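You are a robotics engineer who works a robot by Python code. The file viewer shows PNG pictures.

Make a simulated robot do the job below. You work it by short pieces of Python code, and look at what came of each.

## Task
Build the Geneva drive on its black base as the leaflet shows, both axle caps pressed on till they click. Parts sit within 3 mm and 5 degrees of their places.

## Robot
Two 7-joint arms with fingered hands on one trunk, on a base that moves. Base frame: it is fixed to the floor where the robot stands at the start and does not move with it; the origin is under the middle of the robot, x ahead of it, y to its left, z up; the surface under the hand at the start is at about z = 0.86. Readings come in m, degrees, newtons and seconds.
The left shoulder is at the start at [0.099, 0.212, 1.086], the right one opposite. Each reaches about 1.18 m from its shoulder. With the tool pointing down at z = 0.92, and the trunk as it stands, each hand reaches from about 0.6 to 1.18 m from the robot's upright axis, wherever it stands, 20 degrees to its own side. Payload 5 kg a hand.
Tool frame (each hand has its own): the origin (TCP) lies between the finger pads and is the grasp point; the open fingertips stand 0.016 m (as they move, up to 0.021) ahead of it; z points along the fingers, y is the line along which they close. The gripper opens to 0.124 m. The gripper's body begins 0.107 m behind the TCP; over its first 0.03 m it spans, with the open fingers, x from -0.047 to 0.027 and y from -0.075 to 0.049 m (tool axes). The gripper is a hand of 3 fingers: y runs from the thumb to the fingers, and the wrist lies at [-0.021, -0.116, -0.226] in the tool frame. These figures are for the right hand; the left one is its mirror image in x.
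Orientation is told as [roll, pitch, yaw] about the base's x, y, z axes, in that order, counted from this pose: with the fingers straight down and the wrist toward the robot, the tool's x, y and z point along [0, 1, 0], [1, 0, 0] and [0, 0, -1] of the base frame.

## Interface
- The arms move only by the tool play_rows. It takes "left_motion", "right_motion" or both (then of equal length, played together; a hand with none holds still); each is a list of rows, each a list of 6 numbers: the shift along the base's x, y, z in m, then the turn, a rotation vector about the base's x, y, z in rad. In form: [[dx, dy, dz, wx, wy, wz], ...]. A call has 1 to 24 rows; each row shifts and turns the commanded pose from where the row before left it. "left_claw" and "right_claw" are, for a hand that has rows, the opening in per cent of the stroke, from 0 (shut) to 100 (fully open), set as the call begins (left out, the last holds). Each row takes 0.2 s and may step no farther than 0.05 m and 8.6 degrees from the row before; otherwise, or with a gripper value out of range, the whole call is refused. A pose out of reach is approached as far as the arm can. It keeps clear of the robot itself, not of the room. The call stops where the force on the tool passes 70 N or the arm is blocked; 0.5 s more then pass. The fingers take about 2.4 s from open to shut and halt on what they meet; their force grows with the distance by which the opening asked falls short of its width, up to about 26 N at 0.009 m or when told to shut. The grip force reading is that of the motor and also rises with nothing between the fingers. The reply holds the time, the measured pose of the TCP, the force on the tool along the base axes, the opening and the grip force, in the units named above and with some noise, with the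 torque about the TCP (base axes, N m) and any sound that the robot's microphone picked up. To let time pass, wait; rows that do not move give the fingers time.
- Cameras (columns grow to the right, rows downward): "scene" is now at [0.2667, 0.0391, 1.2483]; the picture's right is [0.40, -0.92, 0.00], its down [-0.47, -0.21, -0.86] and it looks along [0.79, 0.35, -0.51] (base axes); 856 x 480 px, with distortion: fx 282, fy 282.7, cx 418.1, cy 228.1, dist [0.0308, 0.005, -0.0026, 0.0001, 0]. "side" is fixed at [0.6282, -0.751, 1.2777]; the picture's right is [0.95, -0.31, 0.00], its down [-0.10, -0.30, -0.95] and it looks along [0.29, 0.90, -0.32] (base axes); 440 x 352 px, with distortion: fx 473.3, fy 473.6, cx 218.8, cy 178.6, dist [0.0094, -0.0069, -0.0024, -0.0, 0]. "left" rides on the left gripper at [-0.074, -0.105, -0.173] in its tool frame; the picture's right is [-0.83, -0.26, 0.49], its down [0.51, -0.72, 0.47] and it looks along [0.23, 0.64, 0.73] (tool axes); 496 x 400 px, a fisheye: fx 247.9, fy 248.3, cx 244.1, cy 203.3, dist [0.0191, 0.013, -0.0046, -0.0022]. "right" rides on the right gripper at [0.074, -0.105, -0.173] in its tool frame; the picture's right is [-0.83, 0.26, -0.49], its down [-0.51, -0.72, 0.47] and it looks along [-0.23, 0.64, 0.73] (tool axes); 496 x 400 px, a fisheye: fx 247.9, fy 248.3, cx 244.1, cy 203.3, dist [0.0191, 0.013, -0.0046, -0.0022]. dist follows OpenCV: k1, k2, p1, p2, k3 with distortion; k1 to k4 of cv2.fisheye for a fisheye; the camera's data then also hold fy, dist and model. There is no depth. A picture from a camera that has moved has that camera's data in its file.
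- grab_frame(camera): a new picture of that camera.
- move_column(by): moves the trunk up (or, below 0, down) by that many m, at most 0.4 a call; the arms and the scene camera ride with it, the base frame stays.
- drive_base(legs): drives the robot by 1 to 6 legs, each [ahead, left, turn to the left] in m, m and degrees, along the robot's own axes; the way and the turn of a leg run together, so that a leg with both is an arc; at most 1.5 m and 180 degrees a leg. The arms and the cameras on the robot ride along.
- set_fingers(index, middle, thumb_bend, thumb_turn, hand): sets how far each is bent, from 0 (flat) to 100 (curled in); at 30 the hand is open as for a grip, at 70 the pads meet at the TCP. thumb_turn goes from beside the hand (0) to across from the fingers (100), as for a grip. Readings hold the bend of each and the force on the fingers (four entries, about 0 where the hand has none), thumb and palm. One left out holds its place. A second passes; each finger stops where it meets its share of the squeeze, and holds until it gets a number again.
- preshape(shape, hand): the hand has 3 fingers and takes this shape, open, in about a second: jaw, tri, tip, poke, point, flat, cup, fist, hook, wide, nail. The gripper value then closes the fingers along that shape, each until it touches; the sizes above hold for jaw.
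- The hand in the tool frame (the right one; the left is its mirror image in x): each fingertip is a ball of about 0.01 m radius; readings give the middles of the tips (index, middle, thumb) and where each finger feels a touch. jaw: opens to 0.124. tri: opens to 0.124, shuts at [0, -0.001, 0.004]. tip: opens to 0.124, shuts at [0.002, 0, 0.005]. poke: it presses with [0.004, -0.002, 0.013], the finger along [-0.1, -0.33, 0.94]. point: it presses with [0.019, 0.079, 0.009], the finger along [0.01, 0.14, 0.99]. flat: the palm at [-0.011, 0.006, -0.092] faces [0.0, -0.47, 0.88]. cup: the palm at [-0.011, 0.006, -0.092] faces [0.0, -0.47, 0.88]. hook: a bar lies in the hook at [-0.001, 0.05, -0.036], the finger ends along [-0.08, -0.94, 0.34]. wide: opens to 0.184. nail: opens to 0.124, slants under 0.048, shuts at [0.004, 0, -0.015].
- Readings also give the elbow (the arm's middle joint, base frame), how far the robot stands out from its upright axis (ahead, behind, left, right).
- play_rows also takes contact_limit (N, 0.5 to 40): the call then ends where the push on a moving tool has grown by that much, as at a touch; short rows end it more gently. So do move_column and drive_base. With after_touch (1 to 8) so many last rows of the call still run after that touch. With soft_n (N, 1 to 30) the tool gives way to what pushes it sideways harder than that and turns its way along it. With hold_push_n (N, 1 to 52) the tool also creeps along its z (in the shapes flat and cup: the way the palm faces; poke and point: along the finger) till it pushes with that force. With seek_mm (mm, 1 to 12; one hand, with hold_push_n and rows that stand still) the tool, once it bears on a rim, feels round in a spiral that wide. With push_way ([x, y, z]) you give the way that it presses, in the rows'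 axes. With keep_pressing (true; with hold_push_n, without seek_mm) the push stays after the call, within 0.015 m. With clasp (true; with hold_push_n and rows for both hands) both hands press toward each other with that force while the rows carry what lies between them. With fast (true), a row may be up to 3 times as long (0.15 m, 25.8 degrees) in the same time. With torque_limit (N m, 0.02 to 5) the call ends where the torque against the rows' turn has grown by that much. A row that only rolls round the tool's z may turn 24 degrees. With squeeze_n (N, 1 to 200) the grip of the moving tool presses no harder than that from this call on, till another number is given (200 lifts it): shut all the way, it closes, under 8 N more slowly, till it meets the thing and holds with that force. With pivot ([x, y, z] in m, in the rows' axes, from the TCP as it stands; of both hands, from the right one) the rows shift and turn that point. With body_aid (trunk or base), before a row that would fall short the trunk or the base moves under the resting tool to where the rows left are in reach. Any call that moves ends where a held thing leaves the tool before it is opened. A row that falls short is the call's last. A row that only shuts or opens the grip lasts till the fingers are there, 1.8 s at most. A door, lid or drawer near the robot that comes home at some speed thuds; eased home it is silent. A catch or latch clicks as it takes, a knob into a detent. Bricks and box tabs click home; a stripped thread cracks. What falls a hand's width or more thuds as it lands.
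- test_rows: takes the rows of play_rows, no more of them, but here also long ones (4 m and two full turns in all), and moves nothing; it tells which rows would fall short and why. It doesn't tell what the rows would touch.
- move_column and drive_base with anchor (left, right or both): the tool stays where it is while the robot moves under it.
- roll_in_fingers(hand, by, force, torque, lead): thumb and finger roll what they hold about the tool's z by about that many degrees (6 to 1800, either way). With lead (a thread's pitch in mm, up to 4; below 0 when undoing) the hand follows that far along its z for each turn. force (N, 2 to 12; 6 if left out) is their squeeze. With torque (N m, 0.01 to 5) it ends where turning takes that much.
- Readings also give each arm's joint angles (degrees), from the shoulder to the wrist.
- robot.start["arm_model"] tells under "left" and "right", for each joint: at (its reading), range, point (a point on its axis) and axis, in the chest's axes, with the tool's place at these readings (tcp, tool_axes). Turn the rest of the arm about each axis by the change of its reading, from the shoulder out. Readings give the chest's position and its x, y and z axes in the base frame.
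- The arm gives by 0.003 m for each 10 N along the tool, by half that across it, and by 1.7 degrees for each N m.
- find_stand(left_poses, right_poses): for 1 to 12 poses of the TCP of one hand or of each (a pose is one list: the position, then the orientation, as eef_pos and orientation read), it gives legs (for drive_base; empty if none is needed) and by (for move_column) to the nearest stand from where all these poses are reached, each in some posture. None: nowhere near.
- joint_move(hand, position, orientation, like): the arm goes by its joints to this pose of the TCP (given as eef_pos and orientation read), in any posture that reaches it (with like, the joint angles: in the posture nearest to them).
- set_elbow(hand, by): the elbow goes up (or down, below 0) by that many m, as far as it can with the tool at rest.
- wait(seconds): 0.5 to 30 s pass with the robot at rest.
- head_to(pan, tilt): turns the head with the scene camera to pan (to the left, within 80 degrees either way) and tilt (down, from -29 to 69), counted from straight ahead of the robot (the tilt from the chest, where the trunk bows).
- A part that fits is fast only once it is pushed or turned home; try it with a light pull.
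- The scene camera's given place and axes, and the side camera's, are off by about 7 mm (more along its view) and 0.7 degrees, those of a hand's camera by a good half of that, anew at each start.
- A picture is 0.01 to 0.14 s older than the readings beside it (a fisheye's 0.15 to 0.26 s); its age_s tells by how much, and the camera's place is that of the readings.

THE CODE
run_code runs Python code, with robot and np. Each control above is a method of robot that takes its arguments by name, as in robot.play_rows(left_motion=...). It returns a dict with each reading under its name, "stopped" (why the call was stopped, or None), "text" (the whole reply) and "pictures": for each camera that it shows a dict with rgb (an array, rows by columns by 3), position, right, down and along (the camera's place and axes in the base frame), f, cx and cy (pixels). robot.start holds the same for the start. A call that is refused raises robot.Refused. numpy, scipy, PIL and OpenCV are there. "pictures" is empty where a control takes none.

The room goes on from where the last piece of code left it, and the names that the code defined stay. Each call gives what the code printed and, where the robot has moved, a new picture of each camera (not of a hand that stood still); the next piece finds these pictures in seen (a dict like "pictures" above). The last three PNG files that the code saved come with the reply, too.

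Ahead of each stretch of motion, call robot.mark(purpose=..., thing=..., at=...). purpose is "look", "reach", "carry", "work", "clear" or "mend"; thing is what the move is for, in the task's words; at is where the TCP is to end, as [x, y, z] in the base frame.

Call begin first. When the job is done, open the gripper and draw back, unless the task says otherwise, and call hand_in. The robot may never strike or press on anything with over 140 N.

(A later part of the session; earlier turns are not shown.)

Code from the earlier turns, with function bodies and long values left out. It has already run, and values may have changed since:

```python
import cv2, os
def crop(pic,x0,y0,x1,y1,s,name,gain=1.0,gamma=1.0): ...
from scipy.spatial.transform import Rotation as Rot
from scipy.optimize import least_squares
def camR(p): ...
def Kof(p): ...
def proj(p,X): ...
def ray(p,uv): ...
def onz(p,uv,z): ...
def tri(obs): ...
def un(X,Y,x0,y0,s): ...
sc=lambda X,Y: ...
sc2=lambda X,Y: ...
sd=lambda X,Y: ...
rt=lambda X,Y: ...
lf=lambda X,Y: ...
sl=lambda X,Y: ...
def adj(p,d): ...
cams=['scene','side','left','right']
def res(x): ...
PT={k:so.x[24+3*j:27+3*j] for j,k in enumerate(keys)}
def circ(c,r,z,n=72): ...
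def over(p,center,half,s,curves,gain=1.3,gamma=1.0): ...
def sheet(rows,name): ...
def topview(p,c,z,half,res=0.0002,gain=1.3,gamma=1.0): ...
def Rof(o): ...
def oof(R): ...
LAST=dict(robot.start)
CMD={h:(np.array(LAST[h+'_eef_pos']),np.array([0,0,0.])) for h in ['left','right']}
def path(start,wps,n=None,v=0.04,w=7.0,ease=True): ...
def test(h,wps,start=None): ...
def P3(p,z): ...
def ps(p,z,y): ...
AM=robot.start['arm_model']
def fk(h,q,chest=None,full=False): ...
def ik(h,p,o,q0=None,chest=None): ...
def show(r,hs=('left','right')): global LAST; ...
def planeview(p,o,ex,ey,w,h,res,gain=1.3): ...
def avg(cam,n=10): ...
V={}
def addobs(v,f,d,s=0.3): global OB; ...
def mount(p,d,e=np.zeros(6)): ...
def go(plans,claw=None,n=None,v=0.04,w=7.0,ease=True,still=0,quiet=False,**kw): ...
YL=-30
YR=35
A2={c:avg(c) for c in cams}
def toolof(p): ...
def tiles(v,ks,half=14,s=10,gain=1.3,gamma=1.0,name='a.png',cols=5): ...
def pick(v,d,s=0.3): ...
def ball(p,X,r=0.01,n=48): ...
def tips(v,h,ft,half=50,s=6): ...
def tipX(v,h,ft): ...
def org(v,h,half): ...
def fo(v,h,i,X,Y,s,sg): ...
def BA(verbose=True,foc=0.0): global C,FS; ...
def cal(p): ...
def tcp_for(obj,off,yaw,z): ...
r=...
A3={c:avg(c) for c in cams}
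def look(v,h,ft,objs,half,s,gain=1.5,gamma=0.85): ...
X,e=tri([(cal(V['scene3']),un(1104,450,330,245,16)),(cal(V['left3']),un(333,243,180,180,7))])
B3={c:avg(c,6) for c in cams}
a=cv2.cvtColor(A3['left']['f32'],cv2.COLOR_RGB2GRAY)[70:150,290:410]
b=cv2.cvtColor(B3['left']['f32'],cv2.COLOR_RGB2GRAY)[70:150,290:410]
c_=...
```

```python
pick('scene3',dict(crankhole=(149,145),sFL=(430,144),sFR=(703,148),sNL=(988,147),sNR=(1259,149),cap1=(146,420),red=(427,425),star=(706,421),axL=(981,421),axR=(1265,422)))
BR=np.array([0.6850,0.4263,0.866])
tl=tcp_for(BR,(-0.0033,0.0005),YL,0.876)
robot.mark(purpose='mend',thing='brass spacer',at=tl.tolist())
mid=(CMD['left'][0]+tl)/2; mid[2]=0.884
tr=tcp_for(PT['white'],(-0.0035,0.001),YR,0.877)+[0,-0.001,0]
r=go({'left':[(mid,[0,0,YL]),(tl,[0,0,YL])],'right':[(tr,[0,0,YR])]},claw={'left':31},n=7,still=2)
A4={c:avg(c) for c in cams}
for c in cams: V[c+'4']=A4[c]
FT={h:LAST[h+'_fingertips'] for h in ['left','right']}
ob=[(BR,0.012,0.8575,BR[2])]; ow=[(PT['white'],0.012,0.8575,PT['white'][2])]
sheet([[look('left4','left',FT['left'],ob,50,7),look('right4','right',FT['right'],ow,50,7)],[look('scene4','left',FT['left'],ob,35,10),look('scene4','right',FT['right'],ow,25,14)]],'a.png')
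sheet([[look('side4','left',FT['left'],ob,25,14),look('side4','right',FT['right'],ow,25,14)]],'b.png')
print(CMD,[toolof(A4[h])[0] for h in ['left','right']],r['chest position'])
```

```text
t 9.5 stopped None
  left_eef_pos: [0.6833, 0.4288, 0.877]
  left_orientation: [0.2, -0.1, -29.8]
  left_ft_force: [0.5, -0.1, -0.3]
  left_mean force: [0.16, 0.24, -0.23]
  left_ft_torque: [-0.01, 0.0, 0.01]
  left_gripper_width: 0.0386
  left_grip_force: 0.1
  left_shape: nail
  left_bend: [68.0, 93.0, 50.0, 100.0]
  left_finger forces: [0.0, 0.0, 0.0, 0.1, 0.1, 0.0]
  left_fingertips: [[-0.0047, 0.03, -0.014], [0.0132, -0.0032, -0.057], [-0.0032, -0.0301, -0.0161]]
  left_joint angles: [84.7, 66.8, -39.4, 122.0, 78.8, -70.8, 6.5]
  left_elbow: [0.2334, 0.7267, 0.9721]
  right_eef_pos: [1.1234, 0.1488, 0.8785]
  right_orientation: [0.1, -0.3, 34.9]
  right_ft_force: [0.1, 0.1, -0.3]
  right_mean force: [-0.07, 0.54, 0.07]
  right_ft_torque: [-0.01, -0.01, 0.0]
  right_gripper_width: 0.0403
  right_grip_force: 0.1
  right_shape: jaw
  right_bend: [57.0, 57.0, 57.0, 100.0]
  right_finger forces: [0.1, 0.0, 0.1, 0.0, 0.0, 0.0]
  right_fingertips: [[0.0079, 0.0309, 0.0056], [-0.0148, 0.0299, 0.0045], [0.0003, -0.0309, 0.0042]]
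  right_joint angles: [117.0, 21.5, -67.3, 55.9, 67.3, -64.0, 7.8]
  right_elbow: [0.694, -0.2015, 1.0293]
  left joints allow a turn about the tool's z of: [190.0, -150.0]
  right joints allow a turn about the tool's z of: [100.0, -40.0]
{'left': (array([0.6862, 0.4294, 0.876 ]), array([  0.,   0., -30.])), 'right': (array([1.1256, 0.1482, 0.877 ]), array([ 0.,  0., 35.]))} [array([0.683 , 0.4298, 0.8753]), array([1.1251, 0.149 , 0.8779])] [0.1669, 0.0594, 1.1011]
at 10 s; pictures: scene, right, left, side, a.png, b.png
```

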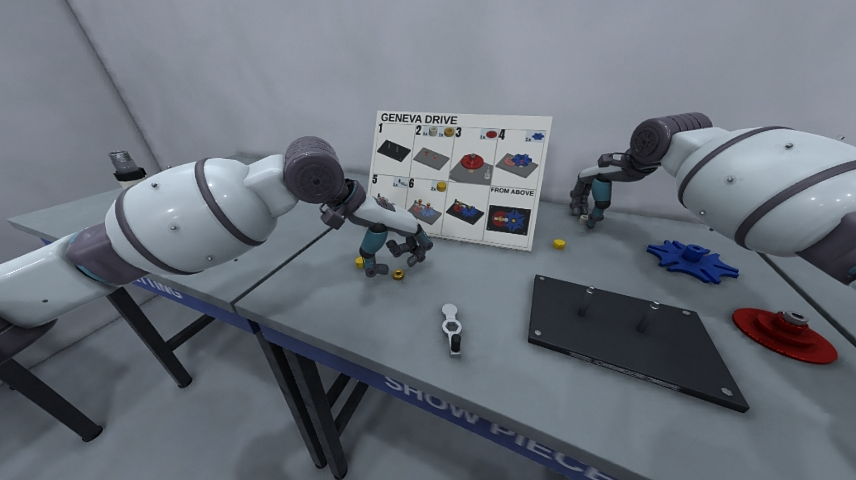

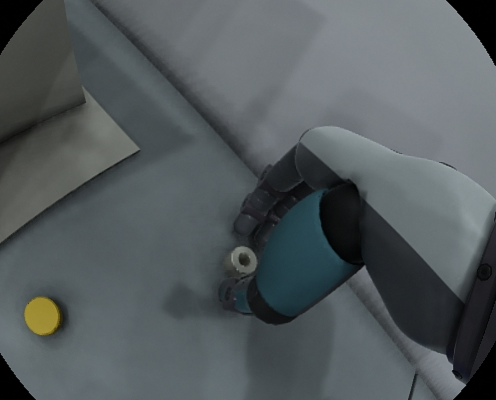

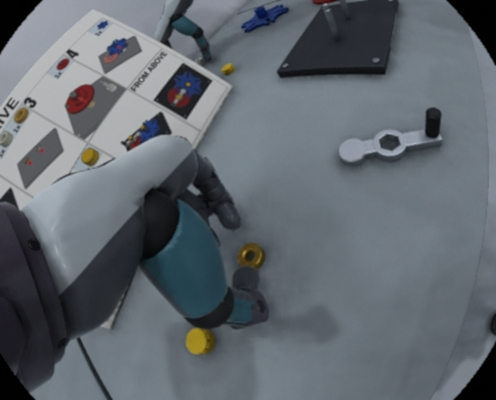

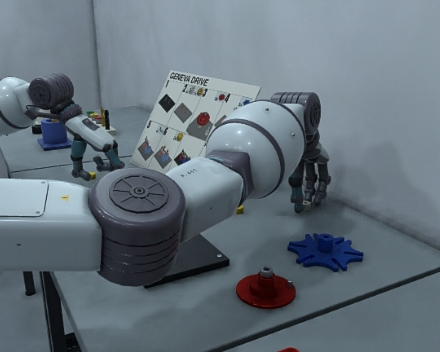

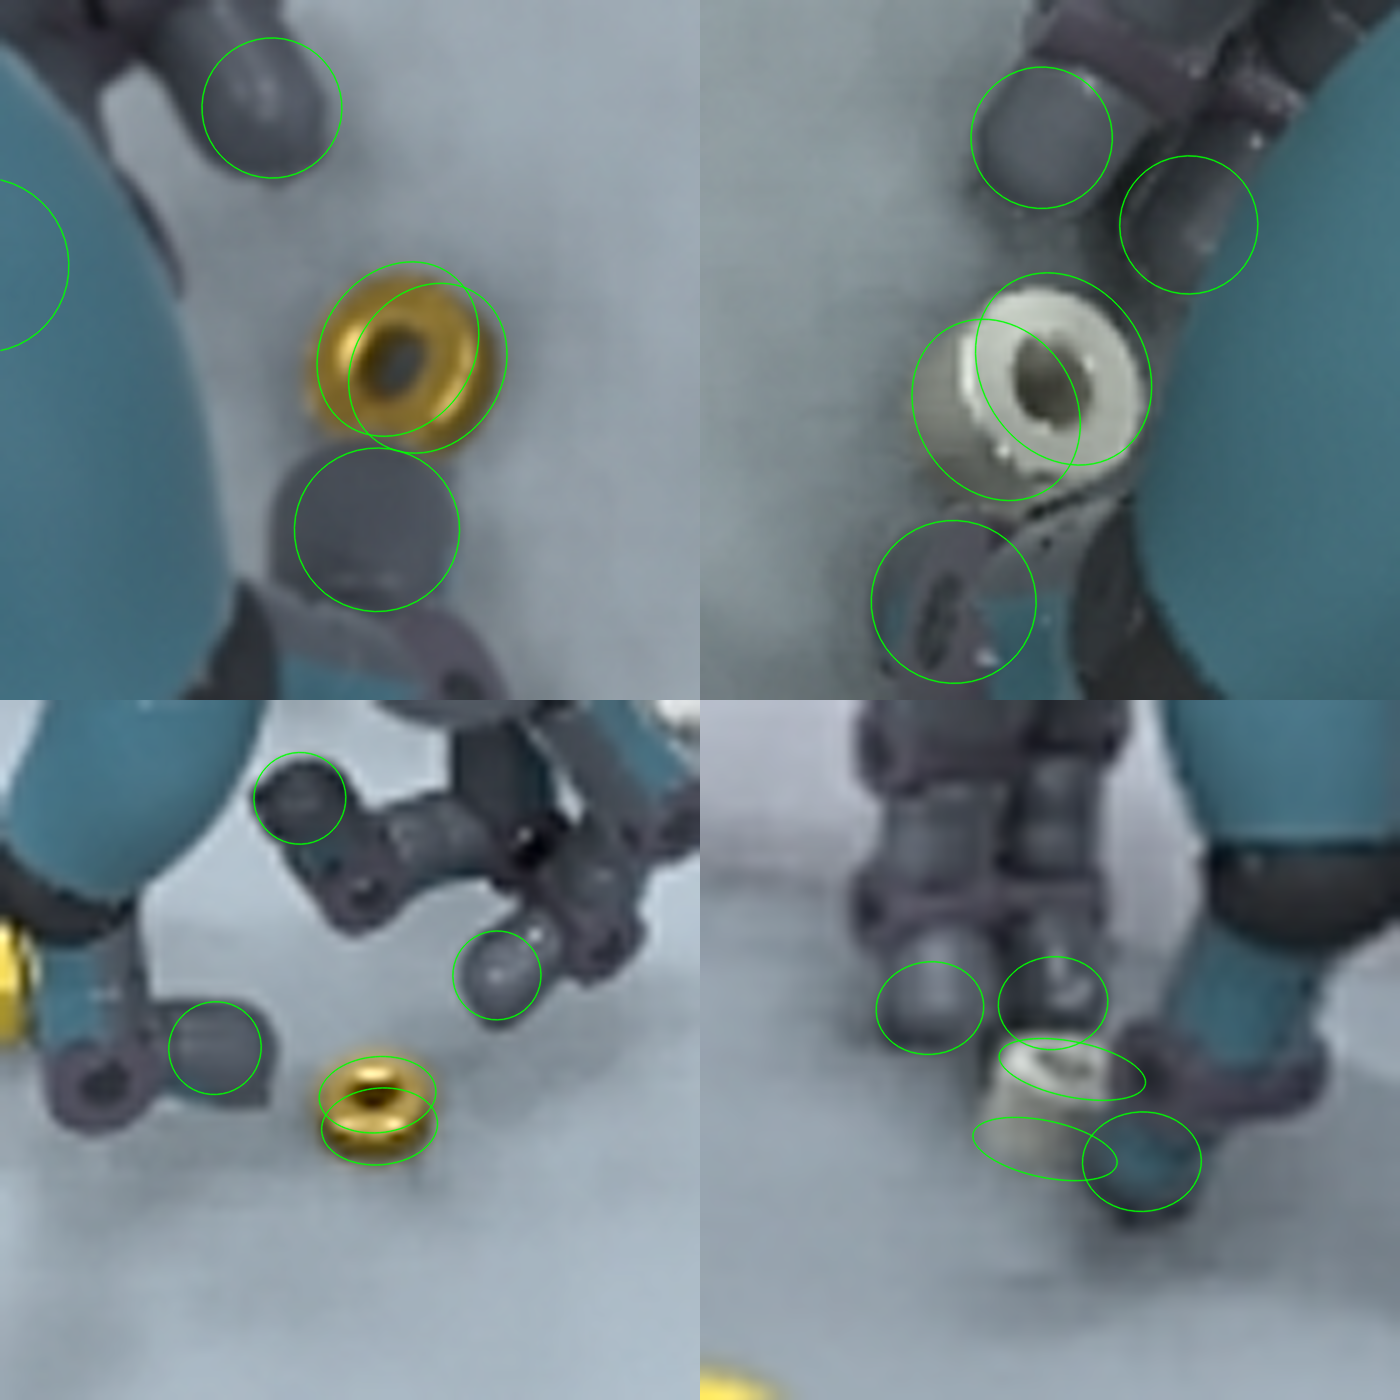

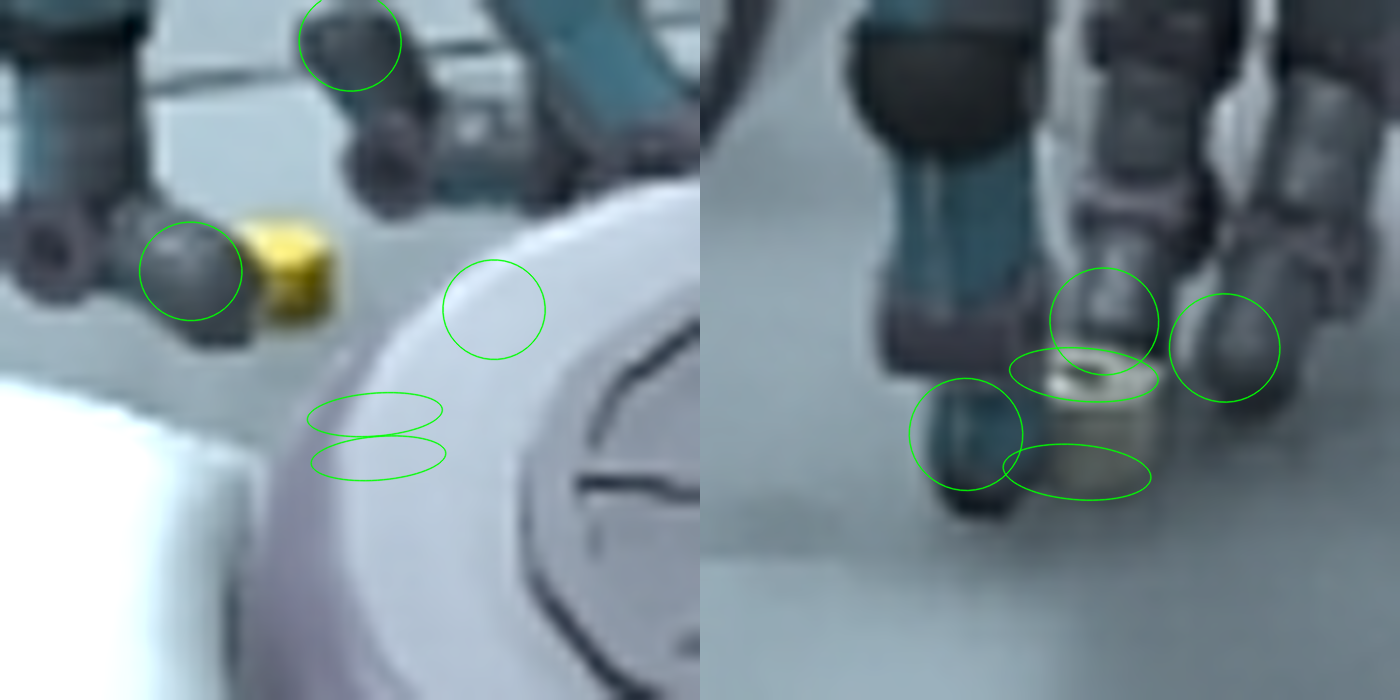

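```python
Z6=[0.0]*6
tl=CMD['left'][0]+[0.0025,0.0003,0]; tl[2]=0.8575
robot.mark(purpose='reach',thing='brass spacer and white spacer',at=tl.tolist())
tr=CMD['right'][0]+[0,0,-0.001]
r=go({'left':[(tl,[0,0,YL])],'right':[(tr,[0,0,YR])]},claw={'right':0},n=6,squeeze_n=12)
r=robot.play_rows(left_motion=[Z6]*4,hold_push_n=3); show(r,('left',))
if not r['stopped']:
    r=robot.play_rows(left_motion=[Z6]*6,left_claw=0,squeeze_n=5,hold_push_n=3); show(r)
A5={c:avg(c) for c in cams}
for c in cams: V[c+'5']=A5[c]
FT={h:LAST[h+'_fingertips'] for h in ['left','right']}
sheet([[look('left5','left',FT['left'],[],50,7),look('right5','right',FT['right'],[],50,7)],[look('scene5','left',FT['left'],[],35,10),look('scene5','right',FT['right'],[],25,14)]],'a.png')
```

```text
t 11.2 stopped None
  left_eef_pos: [0.6876, 0.4281, 0.8576]
  left_orientation: [0.2, -0.1, -29.8]
  left_ft_force: [0.6, 0.3, -0.3]
  left_ft_torque: [0.02, 0.0, 0.01]
  left_gripper_width: 0.0386
  left_grip_force: 0.0
  left_shape: nail
  left_bend: [68.0, 93.0, 50.0, 100.0]
  left_finger forces: [0.1, 0.1, 0.0, 0.1, 0.0, 0.0]
  left_fingertips: [[-0.0047, 0.03, -0.014], [0.0132, -0.0032, -0.057], [-0.0032, -0.0301, -0.0161]]
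  left_joint angles: [83.1, 66.6, -40.0, 121.7, 77.4, -69.2, 6.1]
  left_elbow: [0.2313, 0.7254, 0.9619]
  right_eef_pos: [1.126, 0.1487, 0.8776]
  right_orientation: [0.1, -0.2, 34.9]
  right_ft_force: [-0.4, -1.1, 0.9]
  right_ft_torque: [0.03, -0.01, -0.01]
  right_gripper_width: 0.0149
  right_grip_force: 8.7
  right_shape: jaw
  right_bend: [66.0, 66.0, 64.0, 100.0]
  right_finger forces: [6.1, 2.2, 0.0, 0.0, 9.0, 0.0]
  right_fingertips: [[0.0097, 0.0164, 0.0046], [-0.0161, 0.0156, 0.0038], [0.0, -0.0201, 0.0028]]
  right_touch: [[0.0053, 0.0104, 0.0046], [-0.0096, 0.0103, 0.0038], [-0.0005, -0.0105, 0.0042]]
  right_joint angles: [116.9, 21.5, -67.3, 55.9, 67.2, -64.0, 7.7]
  right_elbow: [0.698, -0.202, 1.028]
  left joints allow a turn about the tool's z of: [190.0, -150.0]
  right joints allow a turn about the tool's z of: [100.0, -40.0]
t 12.6 stopped None
  left_eef_pos: [0.687, 0.4301, 0.8566]
  left_orientation: [0.1, -0.2, -29.8]
  left_ft_force: [0.8, 0.4, 3.3]
  left_mean force: [0.55, 0.2, 1.86]
  left_ft_torque: [-0.06, -0.09, 0.03]
  left_gripper_width: 0.0384
  left_grip_force: 0.0
  left_shape: nail
  left_bend: [69.0, 93.0, 50.0, 100.0]
  left_finger forces: [3.7, 0.0, 0.0, 0.0, 0.1, 0.1]
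  left_fingertips: [[-0.0038, 0.0287, -0.015], [0.0132, -0.0032, -0.057], [-0.0032, -0.0301, -0.0161]]
  left_touch: [[-0.0092, 0.0239, -0.0049], -, -]
  left_joint angles: [82.8, 66.7, -40.0, 121.7, 77.2, -68.9, 6.1]
  left_elbow: [0.229, 0.7256, 0.965]
  left joints allow a turn about the tool's z of: [190.0, -150.0]
t 14.9 stopped None
  left_eef_pos: [0.6868, 0.4294, 0.8546]
  left_orientation: [0.2, -0.2, -29.8]
  left_ft_force: [0.6, 0.3, 4.6]
  left_mean force: [0.38, -0.1, 2.31]
  left_ft_torque: [-0.09, -0.02, 0.01]
  left_gripper_width: 0.0184
  left_grip_force: 5.1
  left_shape: nail
  left_bend: [73.0, 99.0, 50.0, 100.0]
  left_finger forces: [8.0, 0.0, 0.0, 0.1, 4.7, 0.0]
  left_fingertips: [[-0.0048, 0.0177, -0.0148], [0.0119, -0.0043, -0.0685], [-0.0032, -0.0222, -0.0167]]
  left_touch: [[-0.0072, 0.0096, -0.0113], -, [-0.0045, -0.0138, -0.0153]]
  left_joint angles: [82.7, 66.7, -40.0, 121.7, 77.2, -68.8, 6.0]
  left_elbow: [0.2271, 0.7253, 0.964]
  right_eef_pos: [1.1258, 0.1485, 0.8779]
  right_orientation: [0.1, -0.3, 34.9]
  right_ft_force: [0.0, -0.3, -0.1]
  right_mean force: [-0.01, 0.16, 0.69]
  right_ft_torque: [0.02, 0.02, 0.01]
  right_gripper_width: 0.0128
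  right_grip_force: 12.3
  right_shape: jaw
  right_bend: [66.0, 67.0, 65.0, 100.0]
  right_finger forces: [7.9, 3.7, 0.0, 0.0, 11.2, 0.0]
  right_fingertips: [[0.0085, 0.0154, 0.0057], [-0.0162, 0.0151, 0.0037], [0.0005, -0.0204, 0.0039]]
  right_touch: [[0.005, 0.0087, 0.0049], [-0.0108, 0.009, 0.0044], [-0.0003, -0.0113, 0.003]]
  right_joint angles: [116.9, 21.5, -67.3, 55.9, 67.2, -63.9, 7.7]
  right_elbow: [0.698, -0.202, 1.028]
  left joints allow a turn about the tool's z of: [190.0, -150.0]
at 15 s; pictures: scene, right, left, side, a.png
```

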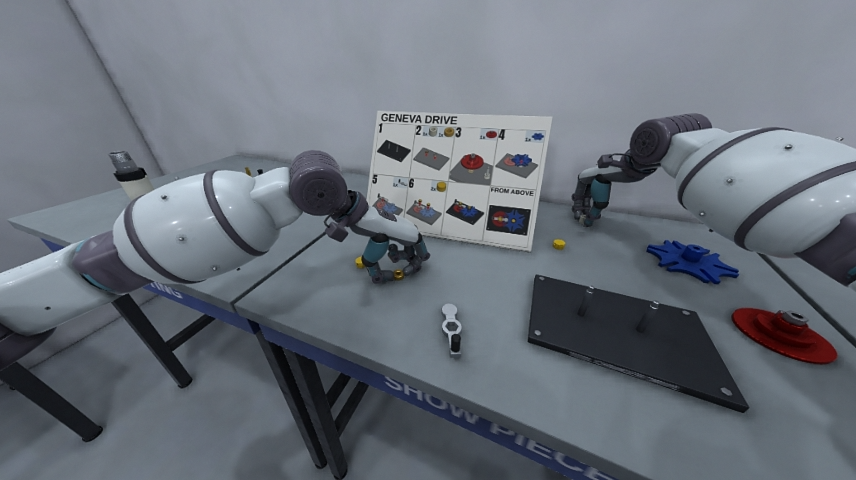

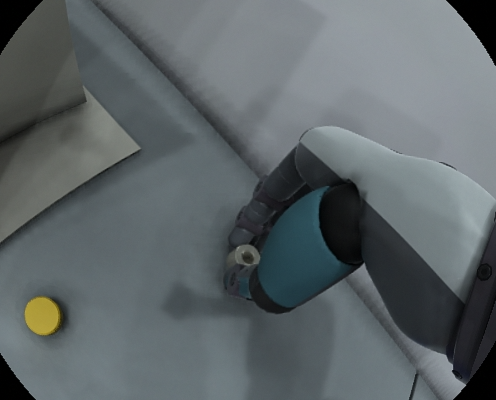

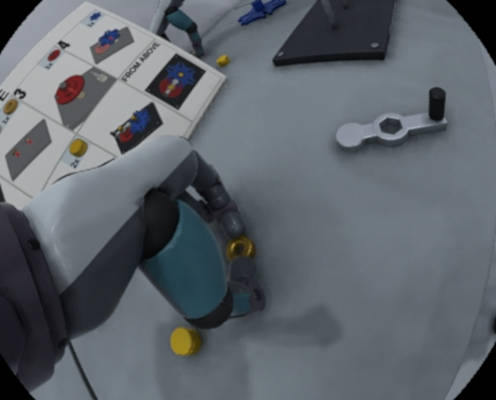

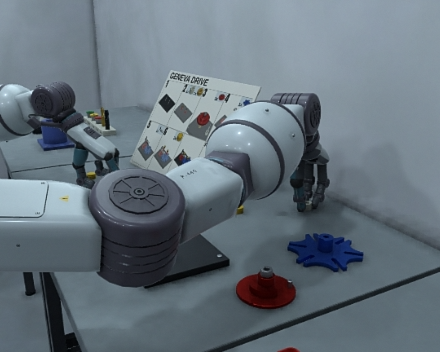

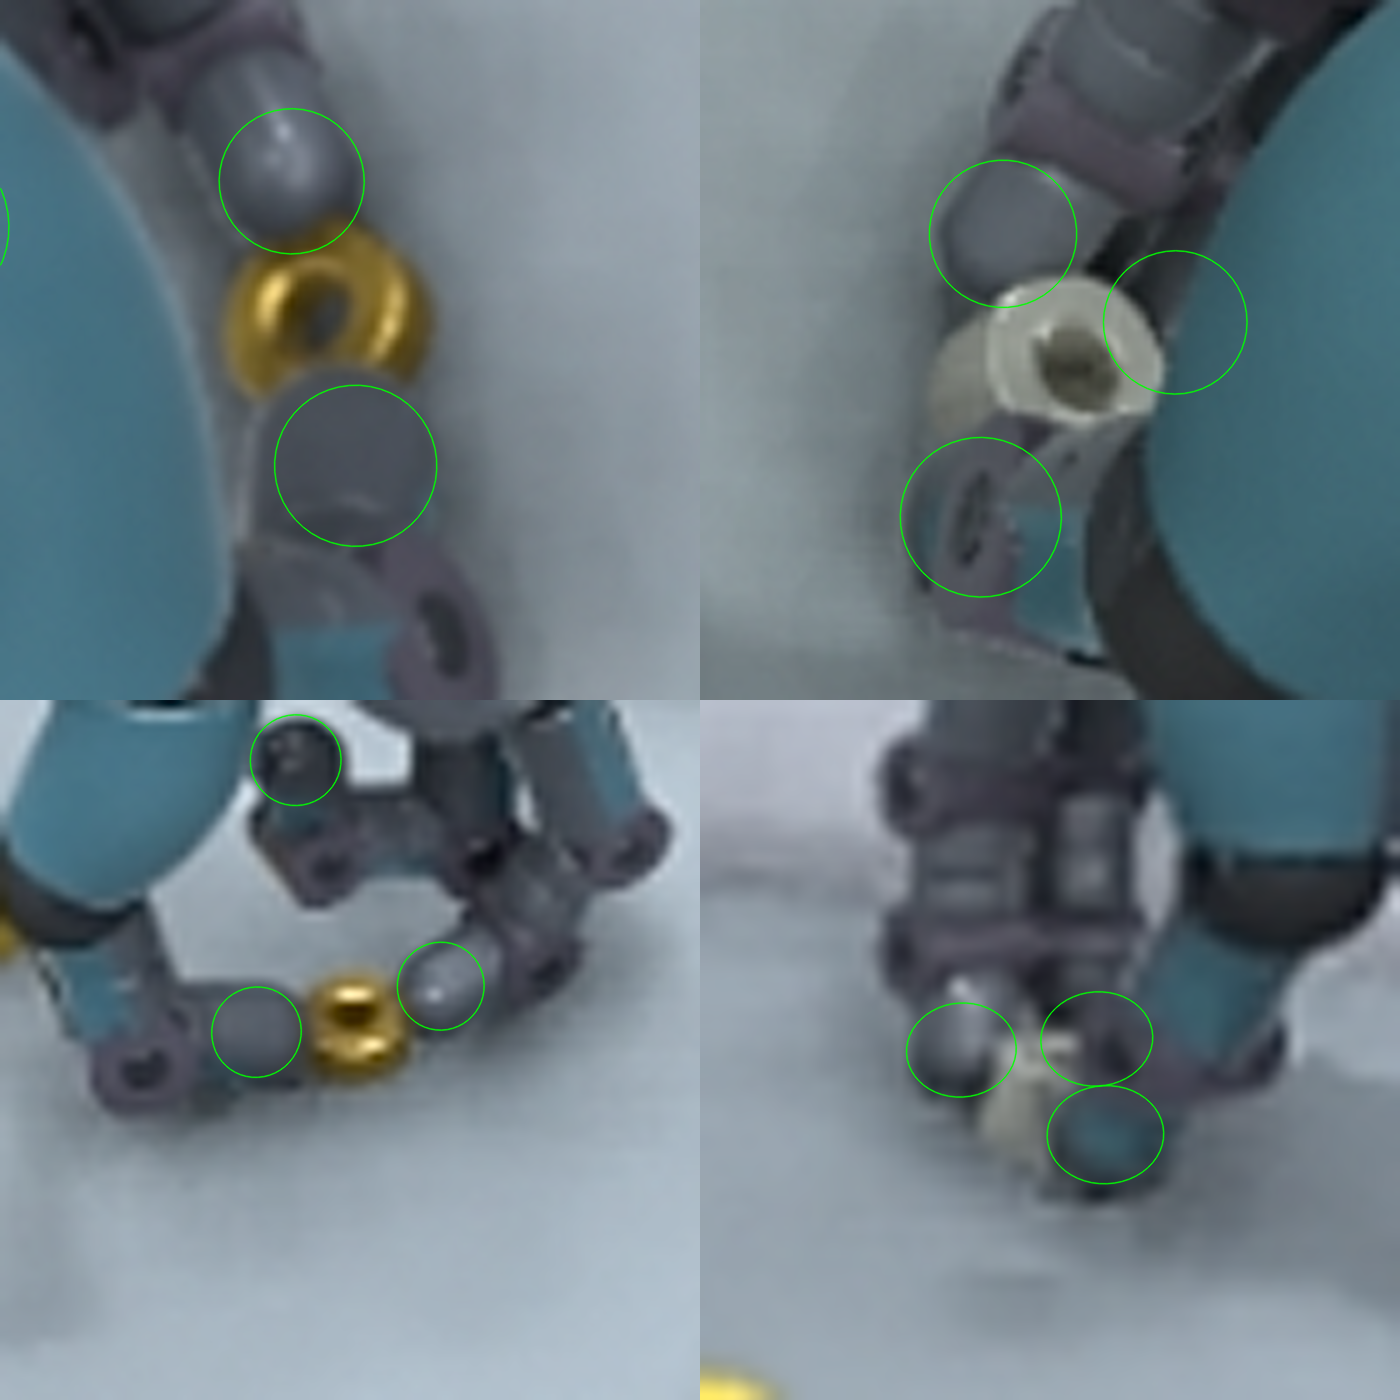

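```python
def chestnow(): return np.array(LAST['chest position']),np.array(LAST['chest axes']).T
def simarm(h,q,wps,start=None,W=None):
    q=np.array(q,float); rg=np.array(AM[h]['range']); P,T=fk(h,q); st=(P,oof(T)) if start is None else start
    out=[]; p=np.array(st[0],float); R=Rof(st[1])
    for wp in wps:
        for row in path((p,oof(R) if not out else o_prev),[wp],v=0.02,w=3,ease=False):
            p=p+row[:3]; R=Rot.from_rotvec(row[3:]).as_matrix()@R
            def f(x):
                P,T=fk(h,x); return np.r_[(P-p)*1000,Rot.from_matrix(T@R.T).as_rotvec()*300,(x-q)*0.01*(1 if W is None else W)]
            q=least_squares(f,np.clip(q,rg[:,0]+.01,rg[:,1]-.01),bounds=(rg[:,0],rg[:,1]),max_nfev=6).x
        o_prev=np.array(wp[1],float); out.append((np.round(q),fk(h,q,full=True)[2][3],round(float(np.linalg.norm(fk(h,q)[0]-p)),4)))
    return out
for o in simarm('left',[115.6,70.8,-22.7,118.0,86.9,-115.2,37.9],[(np.array([0.633,0.442,0.924]),[0,0,-30]),(np.array([0.634,0.447,0.871]),[0,0,-30]),(np.array([0.683,0.429,0.877]),[0,0,-30])]): print(o)
print('obs 86.4 74.4 -36 127 86.8 -71.3 7.3 | 80.1 76.3 -37.9 127.3 82.8 -64.5 5.6 | 84.7 66.8 -39.4 122 78.8 -70.8 6.5')
for o in simarm('right',[132.9,36.0,-51.5,109.7,71.9,-115.2,61.4],[(np.array([1.12,0.147,0.936]),[0,0,35])]): print(o)
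print('obs 121.0, 21.8, -66.6, 56.7, 68.8, -68.2, 8.1')
AXL=PT['axL'].copy(); AXR=PT['axR'].copy()
for yw in [-10,-30,-50]:
    print(yw)
    for o in simarm('left',LAST['left_joint angles'],[(np.array([0.69,0.42,0.95]),[0,0,-30]),(P3(AXL,0.94),[0,0,yw]),(P3(AXL,0.867),[0,0,yw])]): print(o)
for o in simarm('right',LAST['right_joint angles'],[(P3(PT['white'],0.97),[0,0,35]),(P3(AXR,0.965),[0,0,35]),(P3(AXR,0.89),[0,0,35])]): print(o)
```

```text
(array([ 80.,  72., -29., 127.,  85., -74.,   7.]), array([0.1918, 0.7373, 0.9922]), 0.0)
(array([ 74.,  74., -30., 127.,  82., -68.,   5.]), array([0.1723, 0.7381, 0.988 ]), 0.0)
(array([ 80.,  65., -34., 122.,  78., -74.,   6.]), array([0.2365, 0.7196, 0.9506]), 0.0)
obs 86.4 74.4 -36 127 86.8 -71.3 7.3 | 80.1 76.3 -37.9 127.3 82.8 -64.5 5.6 | 84.7 66.8 -39.4 122 78.8 -70.8 6.5
(array([118.,  20., -60.,  57.,  64., -71.,   7.]), array([ 0.6974, -0.1942,  1.041 ]), 0.0)
obs 121.0, 21.8, -66.6, 56.7, 68.8, -68.2, 8.1
-10
(array([ 90.,  62., -34., 121.,  82., -81.,   8.]), array([0.2746, 0.7157, 0.9704]), 0.0)
(array([129.,  31., -83., 118.,  62., -81.,  67.]), array([0.5216, 0.563 , 1.113 ]), 0.0)
(array([123.,  31., -86., 119.,  55., -79.,  69.]), array([0.5201, 0.5652, 1.0701]), 0.0)
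-30
(array([ 90.,  62., -34., 121.,  82., -81.,   8.]), array([0.2746, 0.7157, 0.9704]), 0.0)
(array([127.,  34., -81., 116.,  70., -71.,  44.]), array([0.506 , 0.5828, 1.1004]), 0.0)
(array([121.,  34., -84., 117.,  62., -67.,  45.]), array([0.5028, 0.5852, 1.0586]), 0.0)
-50
(array([ 90.,  62., -34., 121.,  82., -81.,   8.]), array([0.2746, 0.7157, 0.9704]), 0.0)
(array([123.,  35., -77., 112.,  81., -66.,  17.]), array([0.5023, 0.587 , 1.0761]), 0.0)
(array([118.,  35., -79., 113.,  75., -62.,  17.]), array([0.4961, 0.5897, 1.0352]), 0.0)
(array([121.,  19., -61.,  53.,  66., -71.,   5.]), array([ 0.7004, -0.1837,  1.0685]), 0.0)
(array([114.,  56., -62., 124.,  70., -81.,  41.]), array([ 0.5818, -0.4607,  1.0461]), 0.0)
(array([108.,  57., -65., 125.,  63., -75.,  42.]), array([ 0.5684, -0.47  ,  1.0156]), 0.0)
at 15 s; pictures: none, as the robot has not moved
```

```python
CMD['left']=(np.array([0.6872,0.4293,0.8545]),np.array([0,0,YL]))
tl=tcp_for(AXL,(-0.005,-0.002),YL,0.953)
robot.mark(purpose='carry',thing='brass spacer',at=tl.tolist())
r=go({'left':[(CMD['left'][0]+[0,0,0.028],[0,0,YL])],'right':[(CMD['right'][0]+[0,0,0.028],[0,0,YR])]},n=4,ease=False)
if not r['stopped'] and r['left_gripper_width']>0.012 and r['right_gripper_width']>0.008:
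    r=go({'left':[(np.array([0.705,0.37,0.965]),[0,0,YL]),(np.array([0.762,0.15,0.972]),[0,0,YL]),(tl,[0,0,YL])],
      'right':[(np.array([1.09,0.115,0.98]),[0,0,YR]),(np.array([0.86,-0.075,0.99]),[0,0,YR])]},v=0.03,still=3)
    A6={c:avg(c) for c in cams}
    for c in cams: V[c+'6']=A6[c]
    print(CMD,[toolof(A6[h])[0] for h in ['left','right']],r['chest position'])
```

```text
t 16.2 stopped None
  left_eef_pos: [0.6859, 0.4293, 0.8803]
  left_orientation: [0.2, -0.1, -29.8]
  left_ft_force: [0.4, 0.5, 0.8]
  left_ft_torque: [0.01, -0.01, -0.05]
  left_gripper_width: 0.0178
  left_grip_force: 4.5
  left_shape: nail
  left_bend: [73.0, 99.0, 50.0, 100.0]
  left_finger forces: [3.6, 0.0, 0.0, 0.0, 3.4, 0.0]
  left_fingertips: [[-0.0056, 0.0171, -0.0146], [0.0119, -0.0043, -0.0685], [-0.0032, -0.0222, -0.0167]]
  left_touch: [[-0.0044, 0.0099, -0.0134], -, [-0.0039, -0.0132, -0.0137]]
  left_joint angles: [85.0, 66.3, -38.9, 121.7, 78.9, -71.6, 6.4]
  left_elbow: [0.2356, 0.7252, 0.9705]
  right_eef_pos: [1.1251, 0.1496, 0.9034]
  right_orientation: [0.1, -0.3, 34.9]
  right_ft_force: [-0.3, -0.2, 0.6]
  right_ft_torque: [0.05, -0.01, 0.01]
  right_gripper_width: 0.0128
  right_grip_force: 11.9
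  right_shape: jaw
  right_bend: [66.0, 67.0, 65.0, 100.0]
  right_finger forces: [7.7, 3.6, 0.0, 0.0, 11.1, 0.0]
  right_fingertips: [[0.0085, 0.0154, 0.0057], [-0.0162, 0.0151, 0.0037], [0.0005, -0.0204, 0.0039]]
  right_touch: [[0.0051, 0.0088, 0.0043], [-0.0112, 0.0089, 0.0043], [0.0002, -0.0114, 0.0044]]
  right_joint angles: [118.5, 21.0, -66.5, 55.4, 67.5, -65.8, 7.4]
  right_elbow: [0.6944, -0.197, 1.0407]
  left joints allow a turn about the tool's z of: [190.0, -150.0]
  right joints allow a turn about the tool's z of: [100.0, -40.0]
t 20.4 stopped None
  left_eef_pos: [0.7722, 0.106, 0.9531]
  left_orientation: [0.2, -0.1, -29.8]
  left_ft_force: [0.4, -0.6, -0.4]
  left_mean force: [0.31, -0.28, -0.3]
  left_ft_torque: [0.0, 0.01, -0.04]
  left_gripper_width: 0.0172
  left_grip_force: 4.9
  left_shape: nail
  left_bend: [73.0, 99.0, 50.0, 100.0]
  left_finger forces: [3.9, 0.0, 0.0, 0.1, 3.6, 0.0]
  left_fingertips: [[-0.0052, 0.0174, -0.0159], [0.0119, -0.0043, -0.0685], [-0.0027, -0.0216, -0.0165]]
  left_touch: [[-0.0043, 0.0098, -0.0118], -, [-0.0037, -0.0146, -0.0128]]
  left_joint angles: [106.7, 26.5, -55.3, 115.5, 60.5, -90.5, 34.7]
  left_elbow: [0.5239, 0.5318, 0.9601]
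  right_eef_pos: [0.863, -0.0735, 0.9904]
  right_orientation: [0.1, 0.2, 34.9]
  right_ft_force: [0.0, 0.3, 0.1]
  right_mean force: [-0.14, -0.15, -0.07]
  right_ft_torque: [0.03, 0.0, -0.01]
  right_gripper_width: 0.0132
  right_grip_force: 12.1
  right_shape: jaw
  right_bend: [66.0, 66.0, 65.0, 100.0]
  right_finger forces: [9.0, 3.3, 0.0, 0.0, 11.7, 0.0]
  right_fingertips: [[0.0095, 0.0154, 0.0045], [-0.0142, 0.015, 0.0044], [0.0003, -0.0186, 0.0043]]
  right_touch: [[0.0049, 0.0088, 0.0054], [-0.0094, 0.0089, 0.0051], [0.0004, -0.0113, 0.0035]]
  right_joint angles: [115.2, 62.0, -59.8, 112.3, 77.7, -77.3, 24.5]
  right_elbow: [0.5473, -0.4971, 1.0566]
  left joints allow a turn about the tool's z of: [200.0, -160.0]
  right joints allow a turn about the tool's z of: [160.0, -180.0]
{'left': (array([0.7721, 0.1067, 0.953 ]), array([  0.,   0., -30.])), 'right': (array([ 0.86 , -0.075,  0.99 ]), array([ 0.,  0., 35.]))} [array([0.7704, 0.1072, 0.9522]), array([ 0.863 , -0.0744,  0.9902])] [0.1674, 0.0586, 1.0982]
at 20 s; pictures: scene, right, left, side
```

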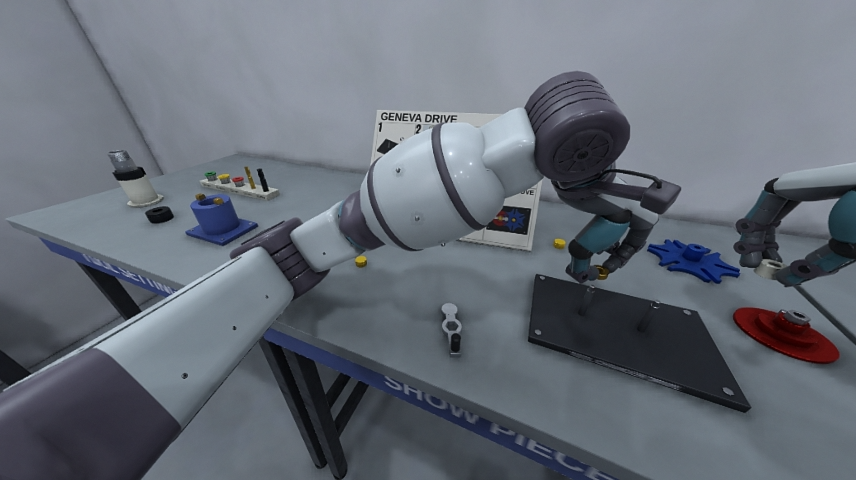

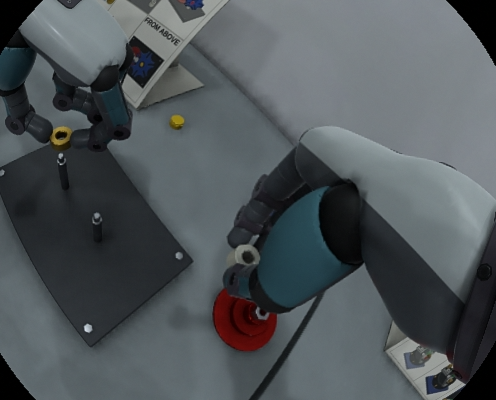

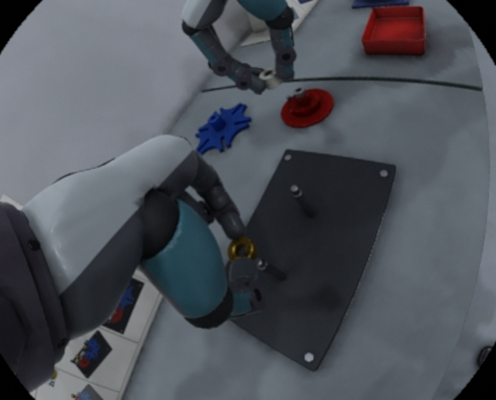

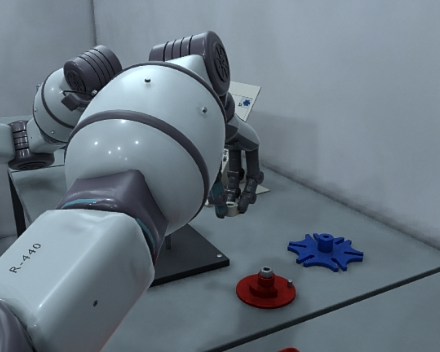

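```python
r=robot.set_elbow(hand='left',by=0.10); show(r,('left',))
A7={c:avg(c) for c in cams}
for c in cams: V[c+'7']=A7[c]
print([toolof(A7[h])[0] for h in ['left','right']],r['chest position'])
crop(A7['left'],215,140,405,380,5,'a.png',1.7,0.85)
crop(A7['right'],0,105,200,355,5,'b.png',1.7,0.85)
crop(A7['scene'],520,235,760,415,6,'c.png',1.7,0.85)
```

```text
t 21.6 stopped None
  left_eef_pos: [0.7719, 0.1061, 0.9528]
  left_orientation: [0.3, 0.0, -29.8]
  left_ft_force: [0.0, 0.1, -0.8]
  left_ft_torque: [0.01, 0.04, -0.02]
  left_gripper_width: 0.0172
  left_grip_force: 4.6
  left_shape: nail
  left_bend: [73.0, 99.0, 50.0, 100.0]
  left_finger forces: [3.9, 0.0, 0.0, 0.0, 3.6, 0.0]
  left_fingertips: [[-0.0052, 0.0174, -0.0159], [0.0119, -0.0043, -0.0685], [-0.0027, -0.0216, -0.0165]]
  left_touch: [[-0.004, 0.0093, -0.0119], -, [-0.0041, -0.0136, -0.0127]]
  left_joint angles: [119.8, 32.2, -70.9, 115.5, 67.5, -78.4, 40.7]
  left_elbow: [0.5121, 0.5753, 1.0526]
[array([0.7703, 0.1072, 0.9519]), array([ 0.8628, -0.0743,  0.9902])] [0.1676, 0.0592, 1.0987]
at 22 s; pictures: scene, side, a.png, b.png, c.png
```

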